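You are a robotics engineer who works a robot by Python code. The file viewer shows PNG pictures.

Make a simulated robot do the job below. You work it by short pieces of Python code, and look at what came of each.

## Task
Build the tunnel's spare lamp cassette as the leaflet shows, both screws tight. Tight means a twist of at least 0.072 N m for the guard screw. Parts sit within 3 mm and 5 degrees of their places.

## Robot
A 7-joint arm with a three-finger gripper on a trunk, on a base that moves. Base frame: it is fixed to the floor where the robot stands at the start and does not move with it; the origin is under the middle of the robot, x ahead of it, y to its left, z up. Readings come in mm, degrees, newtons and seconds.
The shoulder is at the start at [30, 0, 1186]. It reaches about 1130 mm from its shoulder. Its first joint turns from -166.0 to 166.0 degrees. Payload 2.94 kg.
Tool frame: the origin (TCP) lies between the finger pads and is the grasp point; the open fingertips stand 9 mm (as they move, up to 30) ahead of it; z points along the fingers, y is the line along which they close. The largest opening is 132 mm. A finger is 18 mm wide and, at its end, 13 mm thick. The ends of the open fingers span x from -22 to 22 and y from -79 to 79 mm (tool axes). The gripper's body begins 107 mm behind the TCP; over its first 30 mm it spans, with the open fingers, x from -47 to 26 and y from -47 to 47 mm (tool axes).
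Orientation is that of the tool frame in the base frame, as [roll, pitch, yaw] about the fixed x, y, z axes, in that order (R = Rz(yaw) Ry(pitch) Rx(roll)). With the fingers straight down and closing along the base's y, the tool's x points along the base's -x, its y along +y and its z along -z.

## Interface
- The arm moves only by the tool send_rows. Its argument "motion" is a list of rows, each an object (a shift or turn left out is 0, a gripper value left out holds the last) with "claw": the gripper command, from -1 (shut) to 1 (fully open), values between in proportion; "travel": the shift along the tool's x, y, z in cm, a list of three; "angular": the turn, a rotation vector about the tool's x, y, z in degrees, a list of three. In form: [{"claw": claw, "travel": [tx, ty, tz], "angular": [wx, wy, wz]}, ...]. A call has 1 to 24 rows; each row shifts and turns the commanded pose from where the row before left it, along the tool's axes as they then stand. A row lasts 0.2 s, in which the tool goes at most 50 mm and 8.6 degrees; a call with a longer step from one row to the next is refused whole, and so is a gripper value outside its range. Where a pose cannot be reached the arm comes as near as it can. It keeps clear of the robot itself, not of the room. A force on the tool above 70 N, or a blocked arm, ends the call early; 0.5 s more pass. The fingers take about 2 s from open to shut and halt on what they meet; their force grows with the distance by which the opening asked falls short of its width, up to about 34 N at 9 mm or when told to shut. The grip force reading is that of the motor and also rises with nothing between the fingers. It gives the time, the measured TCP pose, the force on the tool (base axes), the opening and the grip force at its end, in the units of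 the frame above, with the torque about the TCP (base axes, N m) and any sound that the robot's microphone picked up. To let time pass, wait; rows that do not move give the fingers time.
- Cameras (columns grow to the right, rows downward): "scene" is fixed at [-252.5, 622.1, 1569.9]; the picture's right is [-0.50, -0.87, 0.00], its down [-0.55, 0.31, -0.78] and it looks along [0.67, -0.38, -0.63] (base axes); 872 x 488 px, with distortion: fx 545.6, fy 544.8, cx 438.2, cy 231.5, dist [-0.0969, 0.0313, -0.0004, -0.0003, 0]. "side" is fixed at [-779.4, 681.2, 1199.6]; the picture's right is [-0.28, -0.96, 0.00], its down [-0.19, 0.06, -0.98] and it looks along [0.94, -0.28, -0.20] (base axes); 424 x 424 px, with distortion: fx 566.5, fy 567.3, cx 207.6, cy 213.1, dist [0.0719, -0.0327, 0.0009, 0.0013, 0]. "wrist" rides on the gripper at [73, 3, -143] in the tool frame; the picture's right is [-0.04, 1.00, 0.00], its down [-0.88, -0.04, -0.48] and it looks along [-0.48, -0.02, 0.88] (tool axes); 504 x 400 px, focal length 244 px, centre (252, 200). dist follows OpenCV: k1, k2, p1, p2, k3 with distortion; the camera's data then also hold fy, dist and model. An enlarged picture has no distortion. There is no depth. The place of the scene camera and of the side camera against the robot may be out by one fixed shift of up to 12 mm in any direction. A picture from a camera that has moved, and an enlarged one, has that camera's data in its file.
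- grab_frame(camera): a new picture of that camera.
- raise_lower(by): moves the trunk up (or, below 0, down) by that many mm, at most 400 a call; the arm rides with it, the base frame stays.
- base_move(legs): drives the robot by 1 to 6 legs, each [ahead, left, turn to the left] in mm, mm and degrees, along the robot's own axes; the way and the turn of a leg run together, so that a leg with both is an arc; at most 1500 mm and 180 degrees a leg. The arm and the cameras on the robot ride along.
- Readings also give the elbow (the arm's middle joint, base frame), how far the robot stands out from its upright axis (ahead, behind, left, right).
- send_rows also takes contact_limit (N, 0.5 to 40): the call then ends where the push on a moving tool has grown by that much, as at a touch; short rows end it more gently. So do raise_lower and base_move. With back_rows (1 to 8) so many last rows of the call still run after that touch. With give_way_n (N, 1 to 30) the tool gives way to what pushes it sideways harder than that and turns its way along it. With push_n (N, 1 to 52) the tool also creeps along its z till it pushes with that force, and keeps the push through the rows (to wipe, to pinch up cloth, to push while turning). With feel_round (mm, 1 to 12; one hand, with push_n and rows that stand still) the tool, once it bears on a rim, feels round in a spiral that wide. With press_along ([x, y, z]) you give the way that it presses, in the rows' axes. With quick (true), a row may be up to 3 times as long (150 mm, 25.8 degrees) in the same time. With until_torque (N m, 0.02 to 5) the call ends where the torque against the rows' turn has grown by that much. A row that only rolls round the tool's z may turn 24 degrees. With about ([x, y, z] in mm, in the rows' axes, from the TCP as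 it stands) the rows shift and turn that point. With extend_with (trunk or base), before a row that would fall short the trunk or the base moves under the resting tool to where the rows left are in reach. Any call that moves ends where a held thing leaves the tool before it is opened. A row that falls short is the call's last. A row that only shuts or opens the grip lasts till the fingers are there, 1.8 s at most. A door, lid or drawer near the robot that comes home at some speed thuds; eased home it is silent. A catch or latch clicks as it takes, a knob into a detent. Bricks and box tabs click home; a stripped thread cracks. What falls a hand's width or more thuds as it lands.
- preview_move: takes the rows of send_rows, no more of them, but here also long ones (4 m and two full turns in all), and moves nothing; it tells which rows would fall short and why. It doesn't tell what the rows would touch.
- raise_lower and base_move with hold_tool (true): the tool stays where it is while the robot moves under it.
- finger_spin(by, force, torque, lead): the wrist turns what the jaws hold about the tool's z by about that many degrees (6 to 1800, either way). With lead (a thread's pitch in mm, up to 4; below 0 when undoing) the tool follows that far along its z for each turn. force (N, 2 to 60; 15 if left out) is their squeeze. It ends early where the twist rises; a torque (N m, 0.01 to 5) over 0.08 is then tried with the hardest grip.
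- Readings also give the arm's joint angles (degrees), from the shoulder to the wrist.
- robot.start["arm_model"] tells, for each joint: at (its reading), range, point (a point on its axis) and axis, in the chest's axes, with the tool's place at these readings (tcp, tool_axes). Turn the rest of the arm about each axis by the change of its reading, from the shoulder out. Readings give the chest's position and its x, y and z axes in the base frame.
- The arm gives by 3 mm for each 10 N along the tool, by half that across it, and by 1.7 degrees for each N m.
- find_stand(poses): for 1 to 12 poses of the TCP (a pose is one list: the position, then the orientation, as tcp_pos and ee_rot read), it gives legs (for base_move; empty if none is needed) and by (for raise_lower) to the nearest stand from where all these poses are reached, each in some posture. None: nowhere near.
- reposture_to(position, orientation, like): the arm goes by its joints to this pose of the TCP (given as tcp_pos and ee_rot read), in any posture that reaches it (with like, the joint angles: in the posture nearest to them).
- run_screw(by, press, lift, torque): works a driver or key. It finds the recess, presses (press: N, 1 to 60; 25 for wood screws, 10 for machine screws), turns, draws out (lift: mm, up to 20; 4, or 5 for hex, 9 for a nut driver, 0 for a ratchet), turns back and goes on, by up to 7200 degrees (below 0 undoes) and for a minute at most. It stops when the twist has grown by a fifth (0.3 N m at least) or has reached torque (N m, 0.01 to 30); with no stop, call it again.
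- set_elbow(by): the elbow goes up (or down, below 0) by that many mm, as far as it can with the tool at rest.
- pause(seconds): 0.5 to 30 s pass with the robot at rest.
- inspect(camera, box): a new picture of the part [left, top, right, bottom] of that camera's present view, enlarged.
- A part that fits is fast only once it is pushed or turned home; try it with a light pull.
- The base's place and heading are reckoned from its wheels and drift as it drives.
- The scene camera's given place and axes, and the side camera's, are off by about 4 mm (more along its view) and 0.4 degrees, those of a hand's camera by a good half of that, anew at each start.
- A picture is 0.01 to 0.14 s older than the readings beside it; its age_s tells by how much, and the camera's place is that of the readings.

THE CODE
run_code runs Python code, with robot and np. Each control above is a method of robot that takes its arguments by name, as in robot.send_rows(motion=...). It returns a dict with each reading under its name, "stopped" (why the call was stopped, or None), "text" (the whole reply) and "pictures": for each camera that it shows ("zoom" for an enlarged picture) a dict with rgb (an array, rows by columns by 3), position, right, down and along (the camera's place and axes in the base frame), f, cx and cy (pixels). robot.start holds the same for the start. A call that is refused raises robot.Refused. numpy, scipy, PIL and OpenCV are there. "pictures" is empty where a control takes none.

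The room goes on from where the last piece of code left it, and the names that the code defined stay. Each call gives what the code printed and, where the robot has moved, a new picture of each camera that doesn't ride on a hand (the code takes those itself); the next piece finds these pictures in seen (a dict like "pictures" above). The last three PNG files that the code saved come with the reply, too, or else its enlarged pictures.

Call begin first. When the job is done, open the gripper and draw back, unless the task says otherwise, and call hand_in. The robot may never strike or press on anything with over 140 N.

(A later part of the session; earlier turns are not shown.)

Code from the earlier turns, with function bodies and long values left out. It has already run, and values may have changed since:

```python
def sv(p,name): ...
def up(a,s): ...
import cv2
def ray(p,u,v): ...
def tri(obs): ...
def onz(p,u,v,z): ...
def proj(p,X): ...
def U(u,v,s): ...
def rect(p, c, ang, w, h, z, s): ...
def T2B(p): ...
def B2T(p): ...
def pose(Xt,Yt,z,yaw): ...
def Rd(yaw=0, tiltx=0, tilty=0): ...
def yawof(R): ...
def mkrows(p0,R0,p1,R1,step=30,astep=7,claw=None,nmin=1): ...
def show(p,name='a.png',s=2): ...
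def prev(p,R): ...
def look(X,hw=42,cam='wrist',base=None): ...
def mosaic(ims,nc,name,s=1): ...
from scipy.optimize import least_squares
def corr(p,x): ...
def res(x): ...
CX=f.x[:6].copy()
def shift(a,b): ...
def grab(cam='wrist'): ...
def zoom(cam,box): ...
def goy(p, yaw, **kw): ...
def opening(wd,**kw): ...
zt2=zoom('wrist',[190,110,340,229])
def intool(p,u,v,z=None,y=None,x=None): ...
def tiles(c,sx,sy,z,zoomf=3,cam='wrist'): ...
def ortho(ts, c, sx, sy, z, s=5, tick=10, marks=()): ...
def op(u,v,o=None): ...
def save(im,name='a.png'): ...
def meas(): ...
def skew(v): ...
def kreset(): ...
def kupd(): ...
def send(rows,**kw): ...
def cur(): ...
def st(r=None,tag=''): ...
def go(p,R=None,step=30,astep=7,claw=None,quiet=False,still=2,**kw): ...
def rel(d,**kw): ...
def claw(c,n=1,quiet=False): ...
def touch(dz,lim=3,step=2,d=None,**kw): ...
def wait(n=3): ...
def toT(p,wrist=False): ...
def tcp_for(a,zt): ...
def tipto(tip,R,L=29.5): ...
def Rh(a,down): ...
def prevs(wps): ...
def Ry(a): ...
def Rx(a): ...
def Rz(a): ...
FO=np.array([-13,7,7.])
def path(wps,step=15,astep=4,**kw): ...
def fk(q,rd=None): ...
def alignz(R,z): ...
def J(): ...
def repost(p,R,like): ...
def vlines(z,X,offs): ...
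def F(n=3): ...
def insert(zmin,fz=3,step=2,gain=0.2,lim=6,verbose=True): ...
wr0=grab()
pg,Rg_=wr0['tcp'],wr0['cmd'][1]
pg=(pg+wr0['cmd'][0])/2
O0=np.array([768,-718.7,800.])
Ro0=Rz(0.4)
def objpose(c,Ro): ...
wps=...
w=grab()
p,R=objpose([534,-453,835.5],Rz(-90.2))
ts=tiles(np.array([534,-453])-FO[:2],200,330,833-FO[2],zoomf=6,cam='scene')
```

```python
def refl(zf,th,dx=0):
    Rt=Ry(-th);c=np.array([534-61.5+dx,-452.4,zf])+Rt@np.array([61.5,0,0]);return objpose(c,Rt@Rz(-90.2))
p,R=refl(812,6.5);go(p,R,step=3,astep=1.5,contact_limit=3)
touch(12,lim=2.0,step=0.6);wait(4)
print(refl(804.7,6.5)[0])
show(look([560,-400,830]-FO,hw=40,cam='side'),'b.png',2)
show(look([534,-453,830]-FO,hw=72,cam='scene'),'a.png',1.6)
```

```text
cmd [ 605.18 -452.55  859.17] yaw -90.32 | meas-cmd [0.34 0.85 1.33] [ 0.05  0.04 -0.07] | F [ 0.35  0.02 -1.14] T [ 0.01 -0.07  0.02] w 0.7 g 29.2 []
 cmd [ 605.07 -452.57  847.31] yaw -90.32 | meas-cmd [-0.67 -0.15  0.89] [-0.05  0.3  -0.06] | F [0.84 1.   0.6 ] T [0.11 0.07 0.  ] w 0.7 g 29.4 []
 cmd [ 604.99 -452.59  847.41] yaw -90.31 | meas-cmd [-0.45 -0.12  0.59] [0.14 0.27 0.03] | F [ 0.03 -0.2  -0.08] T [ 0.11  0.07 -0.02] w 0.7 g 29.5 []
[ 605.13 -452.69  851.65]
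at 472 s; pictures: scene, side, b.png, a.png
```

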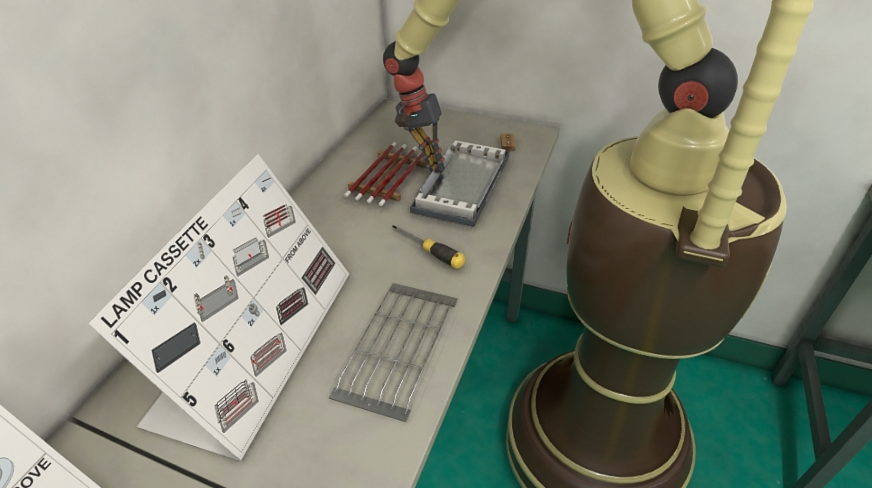

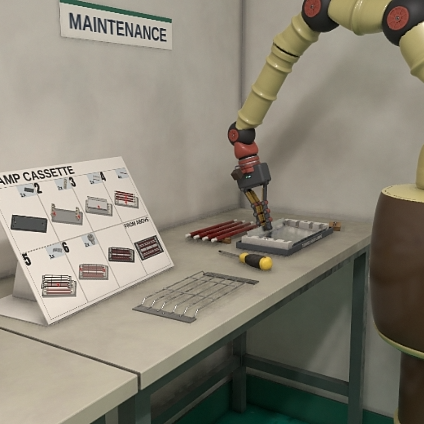

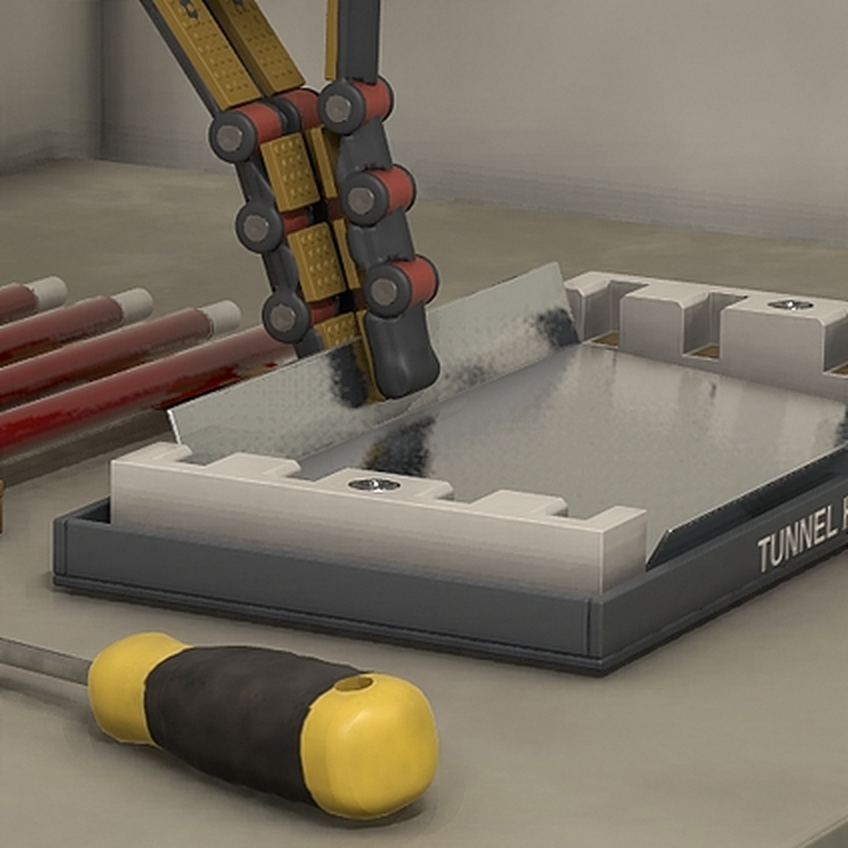

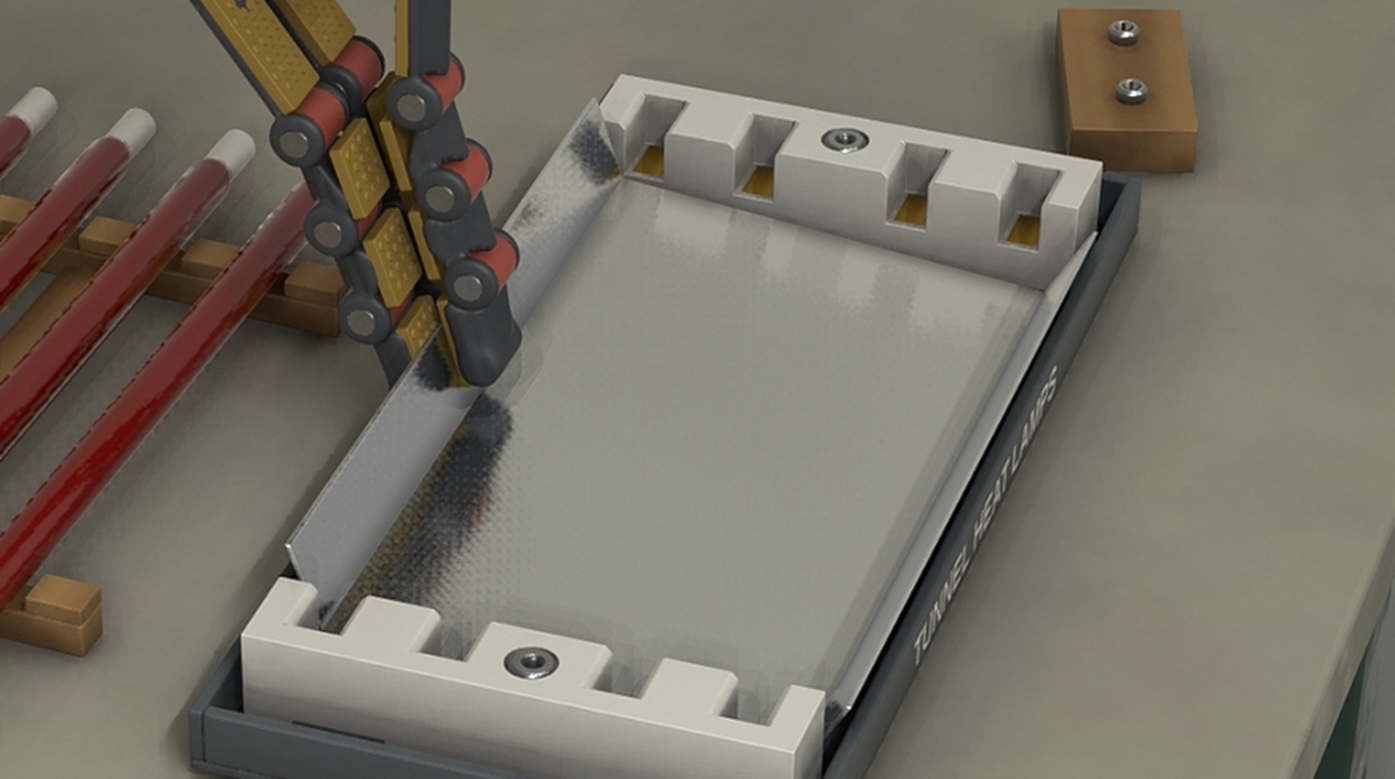

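```python
rel([0,0,3],step=1)
for wd in (4,7.5,11,15):
    send([{'claw':wd/66-1},{},{}]);st()
show(look([534,-453,830]-FO,hw=72,cam='scene'),'a.png',1.6)
```

```text
cmd [ 605.08 -452.49  850.56] yaw -90.31 | meas-cmd [0.59 0.66 1.04] [0.03 0.07 0.03] | F [-0.38 -0.27 -1.17] T [ 0.02 -0.07  0.  ] w 0.7 g 29.8 []
 cmd [ 605.16 -452.46  850.73] yaw -90.31 | meas-cmd [0.55 0.21 1.17] [0.03 0.06 0.03] | F [-0.04 -0.19 -0.85] T [ 0.05 -0.04  0.  ] w 1.3 g 2.7 []
 cmd [ 605.21 -452.41  850.78] yaw -90.30 | meas-cmd [0.35 0.29 0.32] [ 0.11 -0.13  0.03] | F [-0.15 -0.03  0.72] T [ 0.02 -0.02  0.  ] w 7.9 g 0.2 []
 cmd [ 605.2  -452.4   850.89] yaw -90.30 | meas-cmd [-0.06  0.1   0.81] [ 0.1  -0.12  0.03] | F [0.21 0.17 0.18] T [-0.06  0.01 -0.02] w 10.8 g 0.1 []
 cmd [ 605.19 -452.37  851.04] yaw -90.29 | meas-cmd [-0.06  0.21  1.06] [0.   0.17 0.02] | F [-0.5  -1.11  2.41] T [-0.07 -0.01  0.02] w 14.4 g 0.1 []
at 478 s; pictures: scene, side, a.png
```

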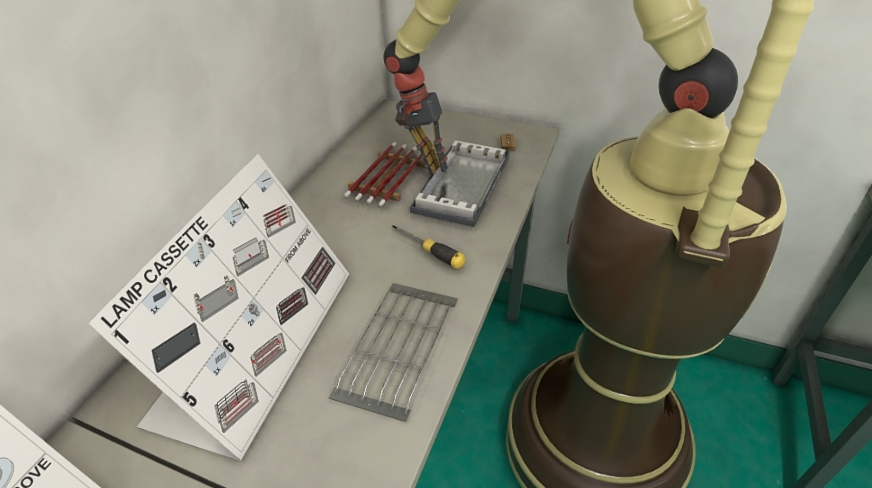

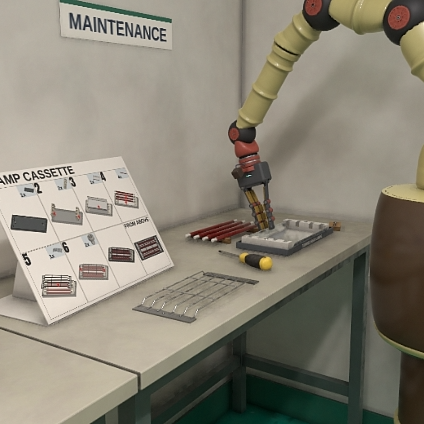

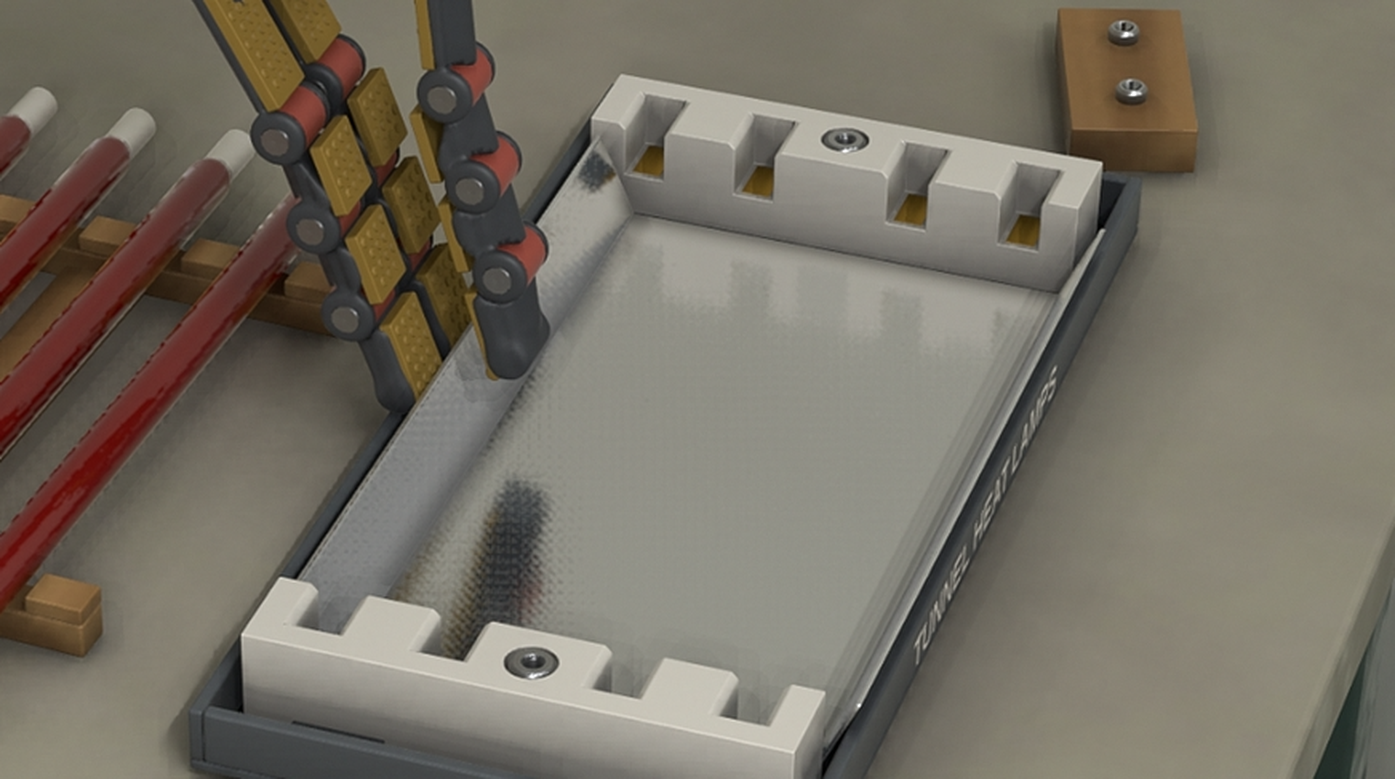

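```python
rel([4,0,30],step=10)
opening(132,quiet=True)
go([534,-500,930],Rd(-90.2))
def traytop(z=828,zf=3):
    t=tiles([534,-453],190,350,[805,833],zoomf=zf); return t,ortho(t,[534,-453],190,350,z,s=4.5)
t,im=traytop();save(im)
```

```text
cmd [ 609.2  -452.35  880.82] yaw -90.29 | meas-cmd [-0.02  0.19 -1.52] [0.1  0.16 0.02] | F [-0.12  0.27  0.06] T [-0.01 -0.02  0.02] w 14.9 g 0.1 []
 cmd [ 534.25 -500.17  929.9 ] yaw -90.20 | meas-cmd [ 0.95 -0.48 -0.3 ] [ 0.26 -0.1  -0.1 ] | F [-0.68 -0.32  0.37] T [-0.   -0.05 -0.05] w 131.9 g 0.1 []
at 483 s; pictures: scene, side, a.png
```

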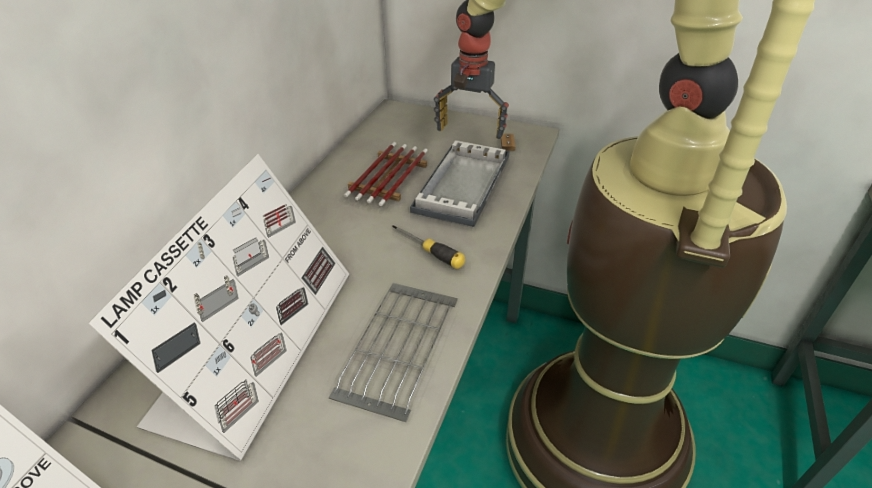

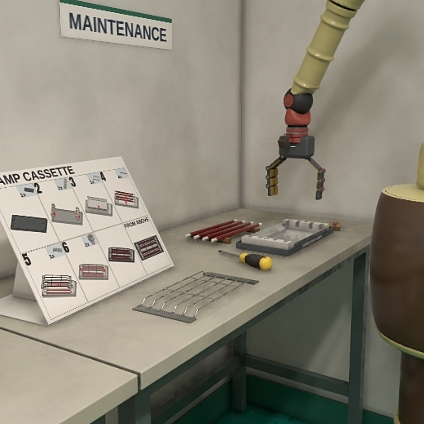

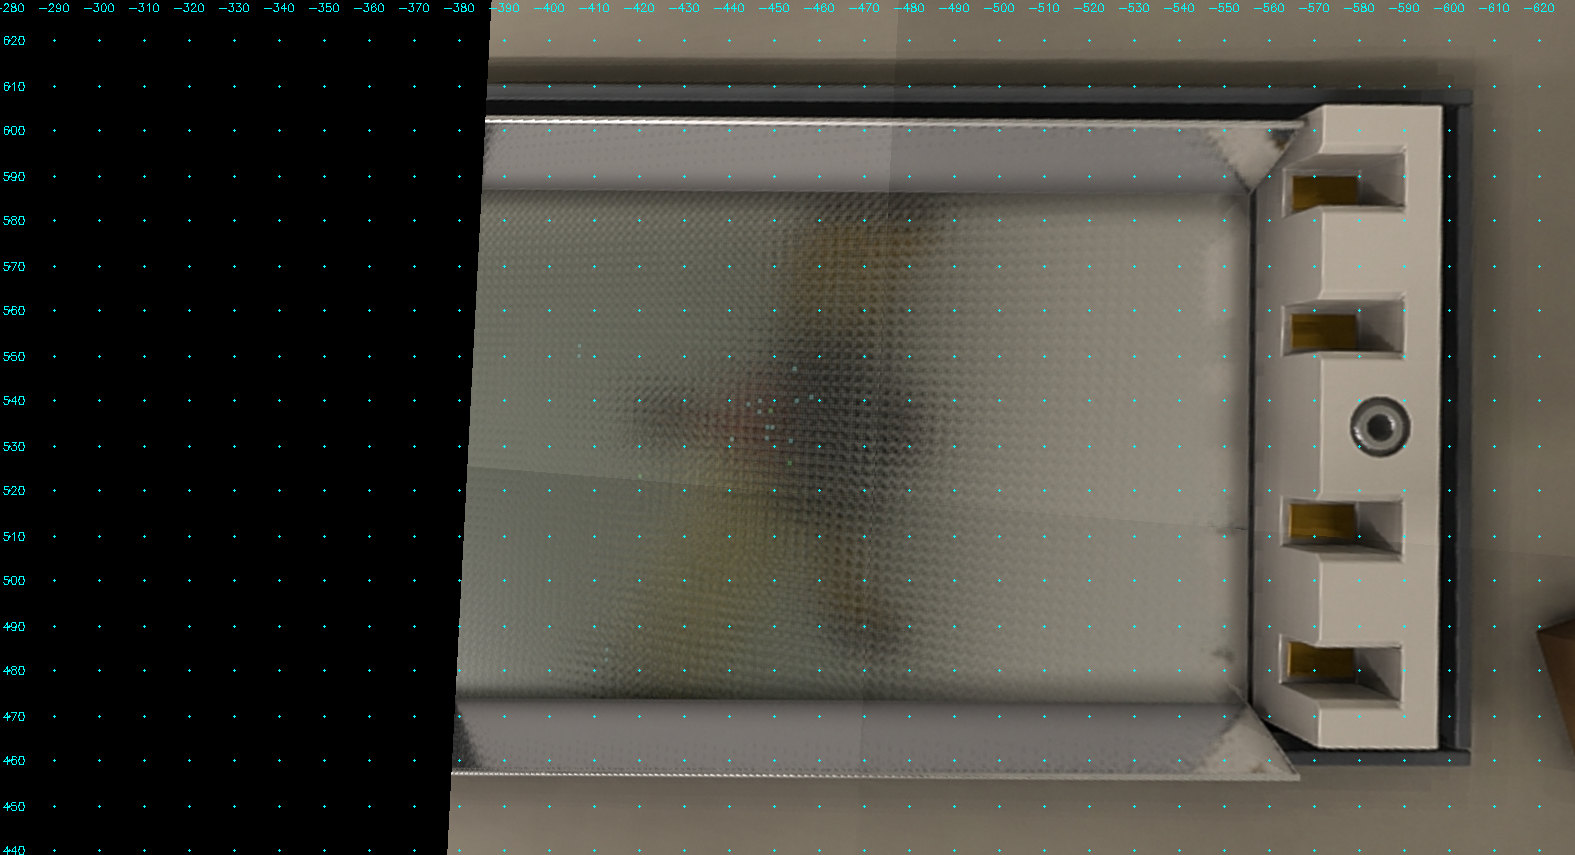

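```python
opening(45,quiet=True)
go([472,-453,875],Rd(-90.2),quiet=True)
go([472,-453,852.5],Rd(-90.2),contact_limit=3)
go([461.4+22.5,-453,852.5],Rd(-90.2),step=1.5,contact_limit=4)
rel([-4,0,0],quiet=True);rel([0,0,30],quiet=True)
opening(132,quiet=True)
go([534,-490,960],Rd(-90.2))
t,im=traytop();save(im)
```

```text
cmd [ 471.91 -452.91  852.62] yaw -90.20 | meas-cmd [-0.39  0.35  0.48] [ 0.08 -0.01  0.  ] | F [ 0.03 -0.27 -0.45] T [-0.01 -0.01  0.01] w 45.1 g 0.0 []
 cmd [ 483.67 -453.01  852.61] yaw -90.20 | meas-cmd [-1.11 -0.07  0.49] [ 0.09  0.08 -0.  ] | F [-0.17 -0.14  0.11] T [-0.02  0.02  0.02] w 45.1 g 0.0 []
 cmd [ 533.86 -489.69  960.04] yaw -90.18 | meas-cmd [-0.51  1.3   0.06] [ 0.2  -0.17  0.08] | F [ 0.02 -0.19  0.28] T [0.01 0.02 0.  ] w 131.6 g 0.1 []
at 495 s; pictures: scene, side, a.png
```

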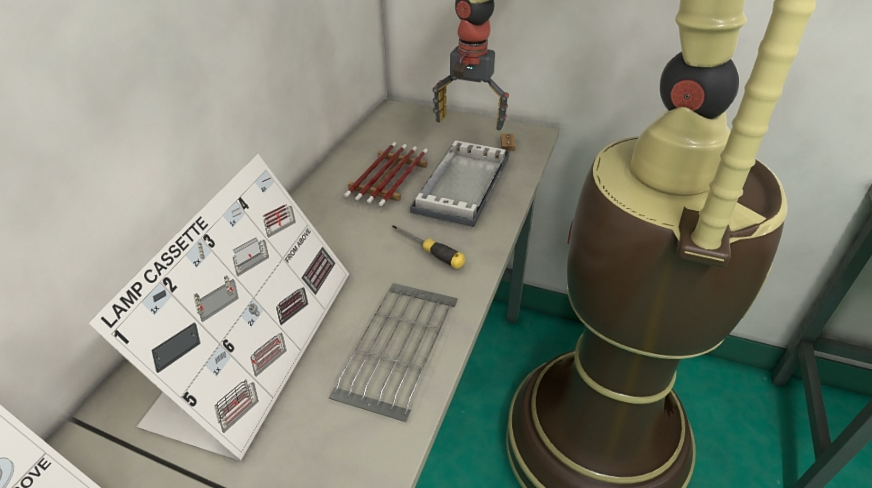

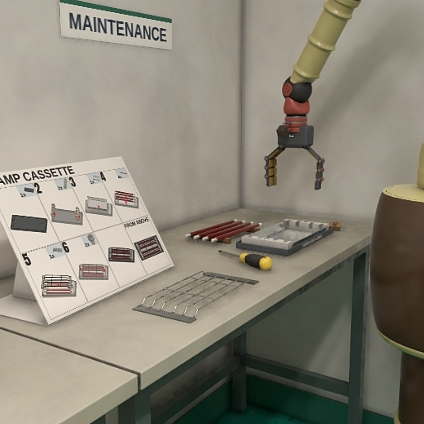

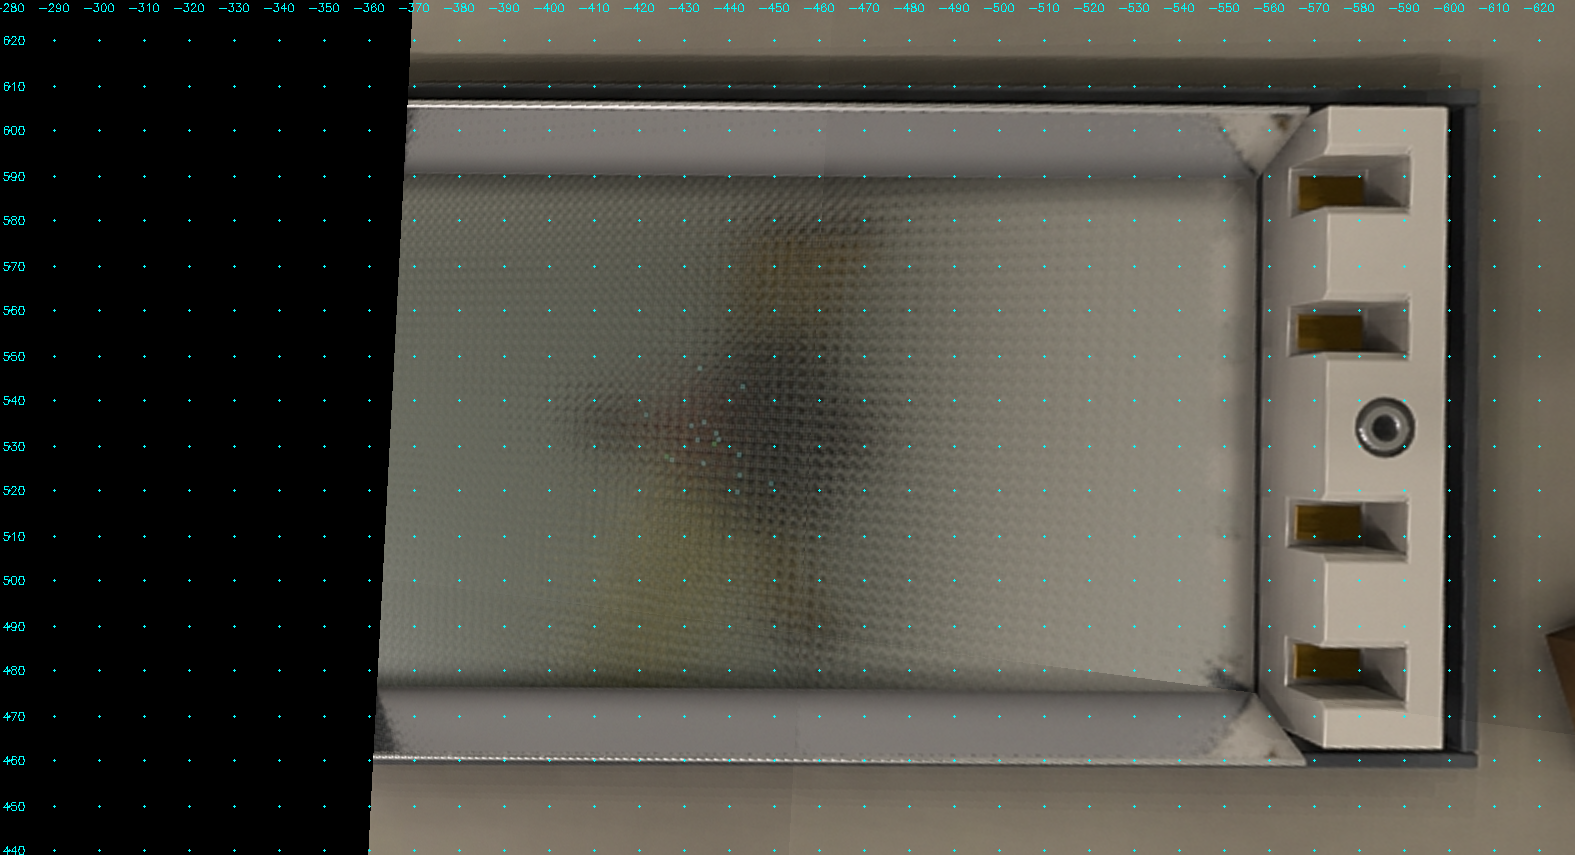

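```python
opening(45,quiet=True)
go([476,-458,875],Rd(-90.0),quiet=True)
go([476,-458,852.5],Rd(-90.0),contact_limit=3)
go([462.9+22.5,-458,852.5],Rd(-90.0),step=1.5,contact_limit=4)
rel([-4,0,0],quiet=True);rel([0,0,30],quiet=True)
opening(132,quiet=True)
go([534,-400,980],Rd(-90.2))
t,im=traytop();save(im)
go([775,-425,950],Rd(0))
tl1=tiles([740,-425],150,320,[815,830]);save(ortho(tl1,[740,-425],150,320,824,s=5),'b.png')
```

```text
cmd [ 476.21 -458.14  852.41] yaw -90.01 | meas-cmd [ 0.95 -0.6  -0.41] [ 0.01  0.19 -0.09] | F [-0.08 -0.28 -0.3 ] T [-0.02  0.02 -0.05] w 44.5 g 0.1 []
 cmd [ 485.28 -457.9   852.34] yaw -90.01 | meas-cmd [-0.5   0.47 -0.84] [-0.    0.27 -0.09] | F [-0.54 -0.03 -0.08] T [0.03 0.   0.04] w 44.5 g 0.0 []
 cmd [ 533.99 -399.74  979.98] yaw -90.18 | meas-cmd [-0.08  0.7   0.12] [-0.25  0.18  0.08] | F [0.18 0.43 0.6 ] T [ 0.   -0.04  0.01] w 132.2 g 0.1 []
 cmd [ 774.42 -425.27  951.07] yaw 0.02 | meas-cmd [-0.41 -0.18  0.63] [0.07 0.04 0.08] | F [0.26 0.08 0.34] T [-0.02  0.01  0.01] w 132.2 g 0.0 []
at 510 s; pictures: scene, side, a.png, b.png
```

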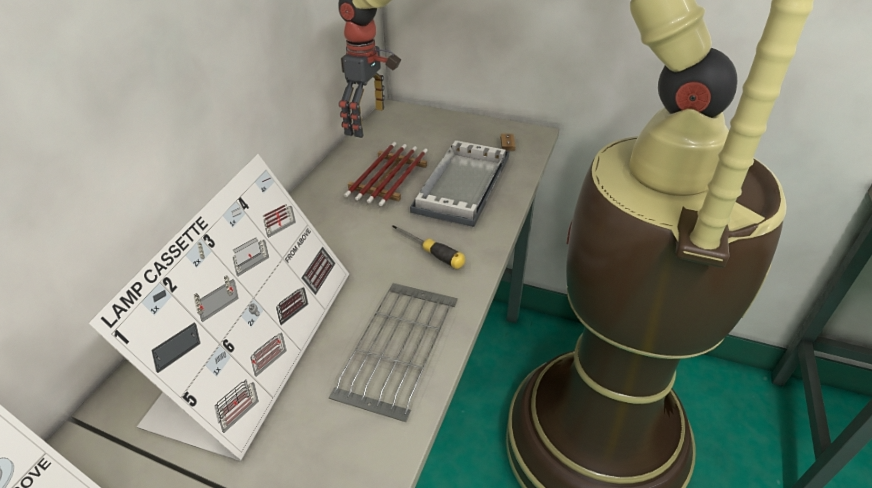

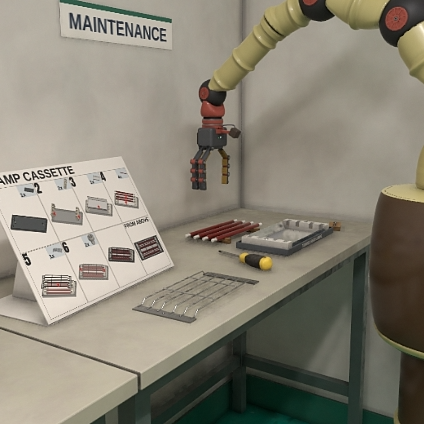

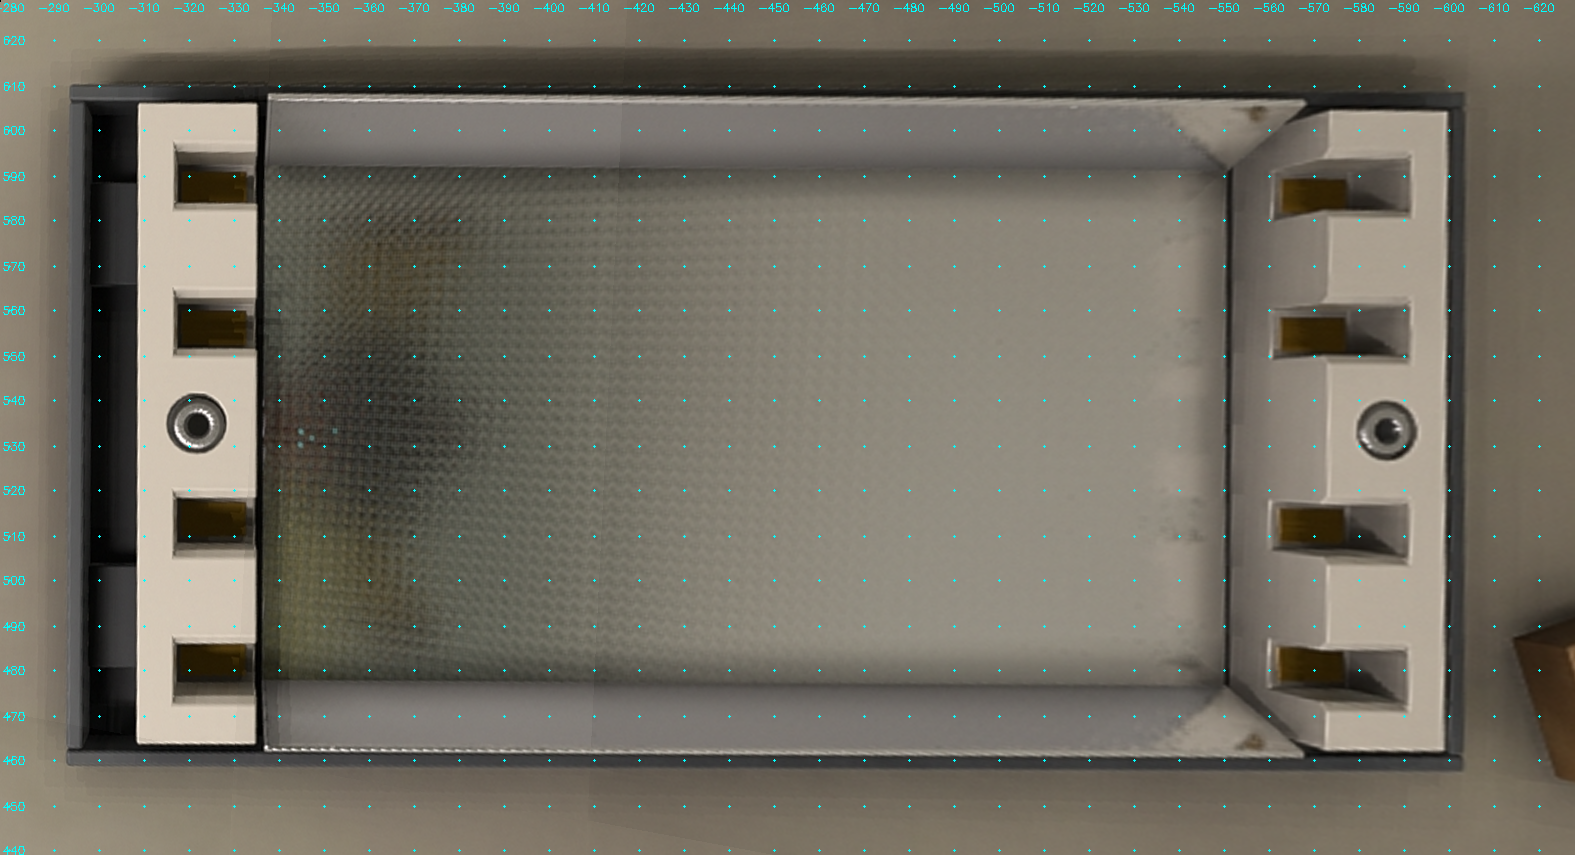

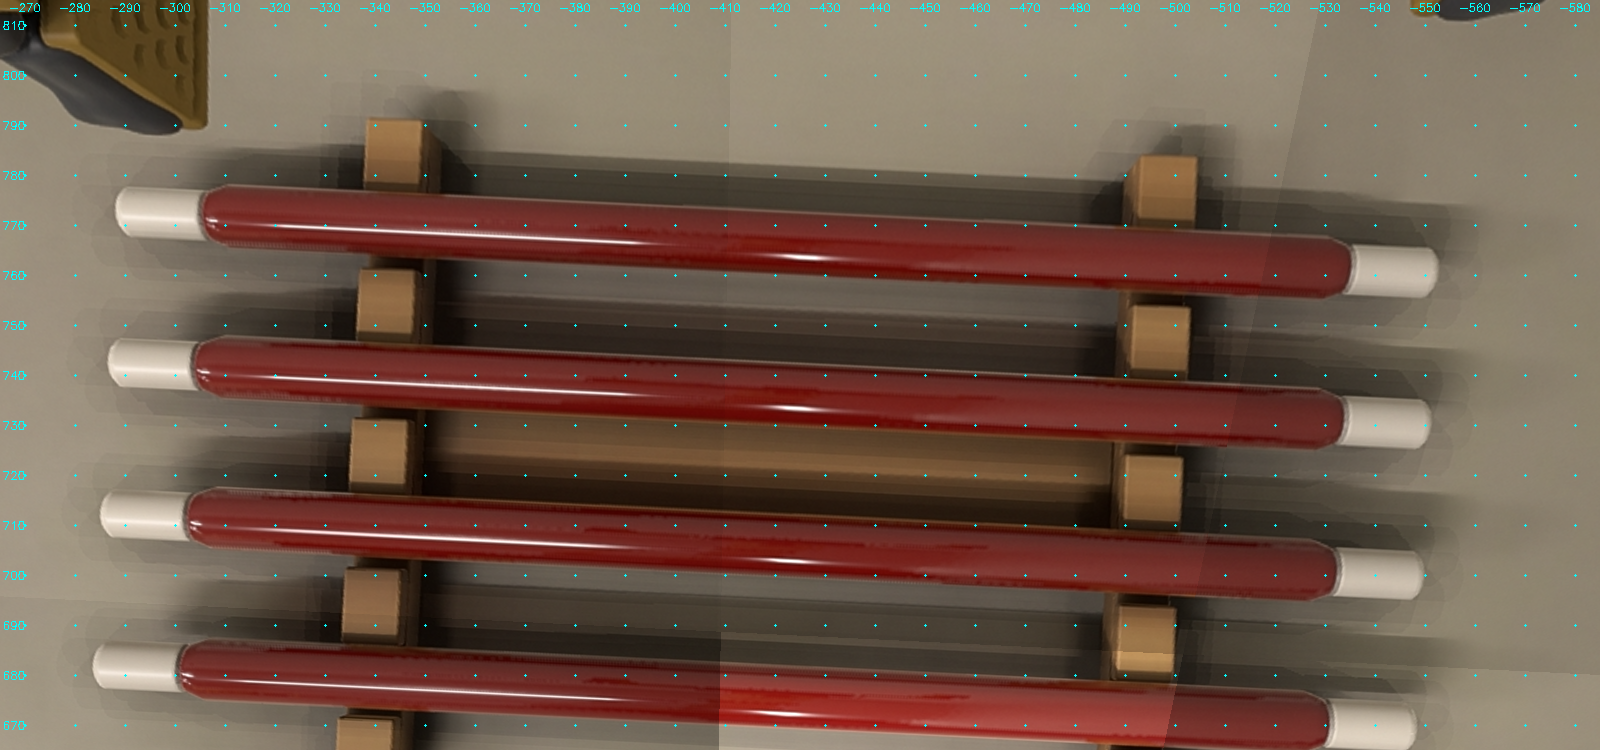

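```python
def blob(z,c,zz,rad=10,s=12):
    im=ortho([z],c,2*rad,2*rad,zz,s=s,tick=0);g=cv2.cvtColor(im,cv2.COLOR_RGB2GRAY).astype(np.float32)
    H=g.shape[0];cx=cy=H/2
    for it in range(3):
        pts=[]
        for a in np.linspace(0,2*np.pi,72,endpoint=False):
            rr=np.arange(8.6*s,4.5*s,-0.5) if it else np.arange(9.8*s,3*s,-0.5)
            v=cv2.remap(g,(cx+rr*np.cos(a)).astype(np.float32)[None],(cy+rr*np.sin(a)).astype(np.float32)[None],cv2.INTER_LINEAR,borderMode=cv2.BORDER_REPLICATE)[0]
            k=np.where(v<0.78*np.median(v[:10]))[0]
            if len(k): pts.append((cx+rr[k[0]]*np.cos(a),cy+rr[k[0]]*np.sin(a)))
        pts=np.array(pts);f=least_squares(lambda x:np.hypot(pts[:,0]-x[0],pts[:,1]-x[1])-x[2],[cx,cy,6.6*s],loss='cauchy',f_scale=1.5);cx,cy,rr_=f.x
    cv2.circle(im,(int(cx),int(cy)),int(rr_),(255,0,0),1)
    return op(cx,cy),rr_/s,im
opening(60,quiet=True)
cal2=[];ims=[]
for k,P in enumerate(([534.5,-322.8,833],[534,-583,833])):
    P=np.array(P)
    seq=[(0,42,0),(-45,42,0),(-90,42,0),(-135,42,0),(-90,45,70),(-90,120,0),(0,120,-40),(0,45,70),(45,42,0),(90,42,0),(135,42,0),(90,45,70),(90,120,0),(45,45,-50)]
    for yaw,dz,off in seq:
        R=Rd(yaw); 
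        if abs(yawof(cur()[1])-yaw)>100: go(P+[0,0,60],Rd((yawof(cur()[1])+yaw)/2),quiet=True)
        go(P+[0,0,dz]-R[:,0]*off,R,quiet=True)
        z=look(P);X,rr,im=blob(z,P,833);ims.append(im);cal2.append((k,z,proj(z,X)));print(k,yaw,dz,off,X,round(rr,2))
mosaic(ims,7,'a.png')
```

```text
0 0 42 0 [ 533.75 -323.08  833.  ] 6.67
0 -45 42 0 [ 533.73 -322.04  833.  ] 6.65
0 -90 42 0 [ 535.68 -322.45  833.  ] 6.68
0 -135 42 0 [ 535.69 -322.19  833.  ] 6.69
0 -90 45 70 [ 535.12 -321.4   833.  ] 6.69
0 -90 120 0 [ 534.8  -321.85  833.  ] 6.66
0 0 120 -40 [ 533.99 -323.51  833.  ] 6.67
0 0 45 70 [ 534.09 -322.9   833.  ] 6.71
0 45 42 0 [ 535.25 -323.67  833.  ] 6.76
0 90 42 0 [ 535.06 -323.28  833.  ] 6.74
0 135 42 0 [ 535.51 -323.58  833.  ] 6.75
0 90 45 70 [ 535.23 -325.31  833.  ] 6.73
0 90 120 0 [ 534.49 -324.18  833.  ] 6.68
0 45 45 -50 [ 534.27 -324.51  833.  ] 6.66
1 0 42 0 [ 533.19 -582.93  833.  ] 6.69
1 -45 42 0 [ 533.27 -582.33  833.  ] 6.66
1 -90 42 0 [ 534.17 -582.8   833.  ] 6.68
1 -135 42 0 [ 535.32 -582.36  833.  ] 6.71
1 -90 45 70 [ 533.96 -582.91  833.  ] 6.69
1 -90 120 0 [ 534.09 -581.41  833.  ] 6.67
1 0 120 -40 [ 534.27 -583.64  833.  ] 6.66
1 0 45 70 [ 532.09 -582.73  833.  ] 6.68
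1 45 42 0 [ 534.53 -583.85  833.  ] 6.74
1 90 42 0 [ 534.09 -583.93  833.  ] 6.72
1 135 42 0 [ 535.25 -583.73  833.  ] 6.75
1 90 45 70 [ 533.94 -584.98  833.  ] 6.71
1 90 120 0 [ 534.59 -584.15  833.  ] 6.68
1 45 45 -50 [ 533.65 -584.06  833.  ] 6.7
at 571 s; pictures: scene, side, a.png
```

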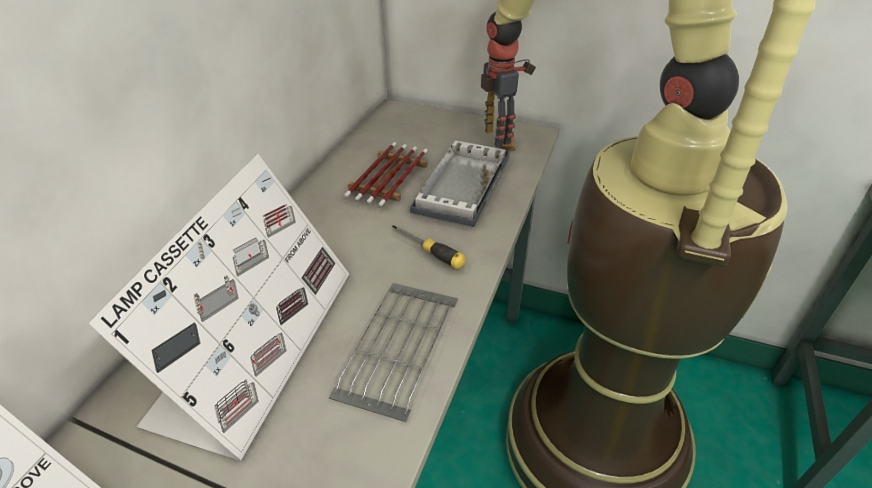

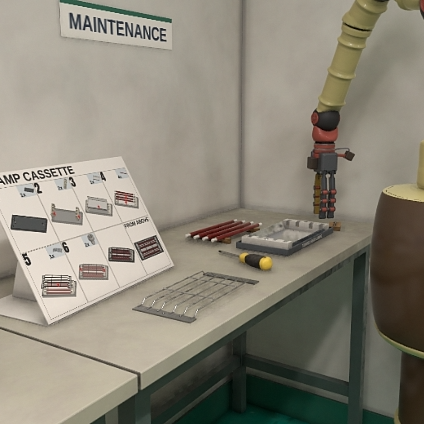

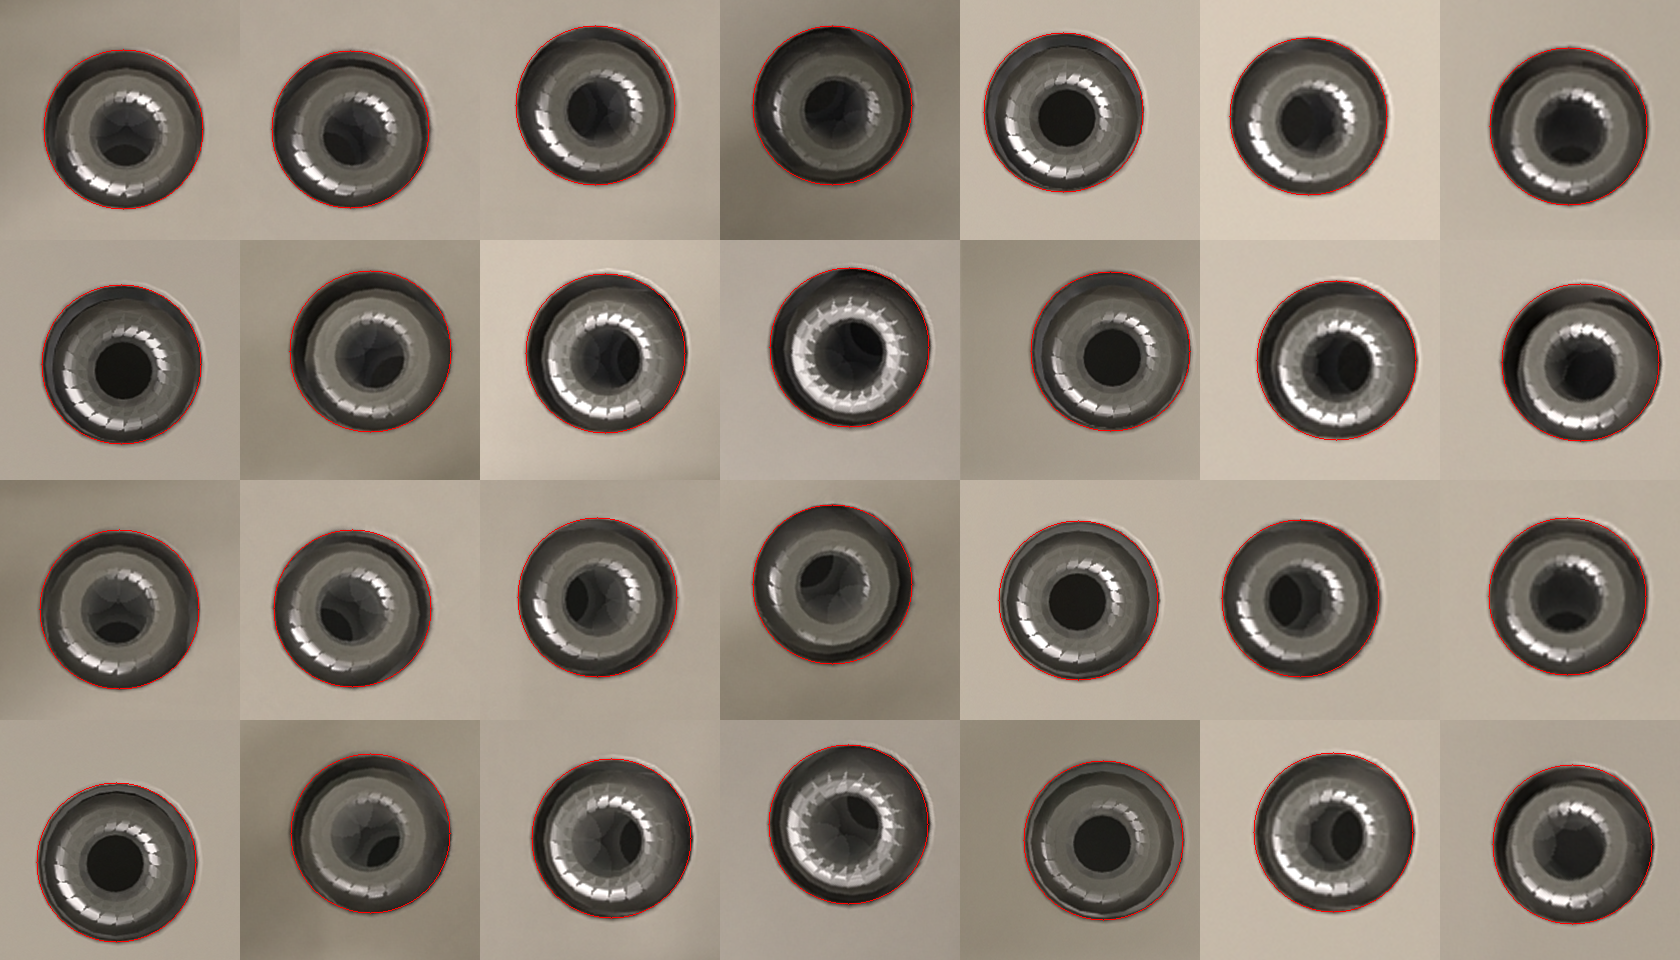

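```python
def res2(x):
    out=[]
    for k,c,q in cal2:
        X=onz(corr(c,x),*q,x[10]); out+=list((X[:2]-x[6+2*k:8+2*k])/0.4)
    return np.r_[out,x[:3]/2,x[3:6]/0.3,(x[10]-832.8)/0.5]
f2=least_squares(res2,np.r_[np.zeros(6),534.5,-323,534,-583,833]);print(f2.x,np.std(f2.fun[:56])*0.4)
print(np.sqrt(np.diag(np.linalg.inv(f2.jac.T@f2.jac))))
zt2c=corr(zt2,f2.x[:6])
for q in [(230,362),(244,510),(650,227),(650,395),(647,458)]: print(intool(zt2c,*U(*q,2),z=30))
CX=CX+f2.x[:6];print(CX)
PN=np.r_[f2.x[6:8],833];PF=np.r_[f2.x[8:10],833];TC=(PN+PF)/2;TY=np.degrees(np.arctan2(-(PN-PF)[0],(PN-PF)[1]));print(PN,PF,TC,TY,np.linalg.norm(PN-PF))
```

```text
[  -1.29   -0.23    1.33   -0.04   -0.03   -0.16  535.02 -323.07  534.29 -583.21  832.87] 0.43517184980659795
[0.42 0.43 0.65 0.13 0.12 0.12 0.11 0.11 0.11 0.11 0.49]
[  8.67 -23.19  30.  ]
[ -9.23 -23.41  30.  ]
[21.52 22.5  30.  ]
[ 2.71 22.86 30.  ]
[-4.85 22.67 30.  ]
[-3.9  -1.69  2.31  0.23 -0.04  0.2 ]
[ 535.02 -323.07  833.  ] [ 534.29 -583.21  833.  ] [ 534.65 -453.14  833.  ] -0.16088027983519107 260.13502033415256
at 571 s; pictures: none, as the robot has not moved
```

```python
opening(132,quiet=True)
go([650,-420,930],Rd(0),quiet=True)
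go([690,-418,920],Rd(0))
tl1=tiles([725,-418],130,300,[815,830]);i1=ortho(tl1,[725,-418],130,300,820,s=5.5)
go([830,-418,920],Rd(0))
tl2=tiles([725,-418],130,300,[815,830]);i2=ortho(tl2,[725,-418],130,300,820,s=5.5)
save(i1,'a.png');save(i2,'b.png');print(tl1[0]['position'],tl2[0]['position'])
```

```text
cmd [ 688.96 -417.76  919.71] yaw 0.03 | meas-cmd [-1.83  0.31 -0.41] [-0.07  0.07 -0.13] | F [0.45 0.02 0.37] T [0. 0. 0.] w 132.1 g 0.1 []
 cmd [ 830.32 -418.16  920.91] yaw -0.03 | meas-cmd [ 0.62 -0.11  1.29] [-0.09  0.17 -0.07] | F [0.72 0.11 0.18] T [ 0.01  0.02 -0.01] w 132.1 g 0.1 []
[ 618.52 -416.39 1059.83] [ 761.38 -416.46 1062.92]
at 579 s; pictures: scene, side, a.png, b.png
```

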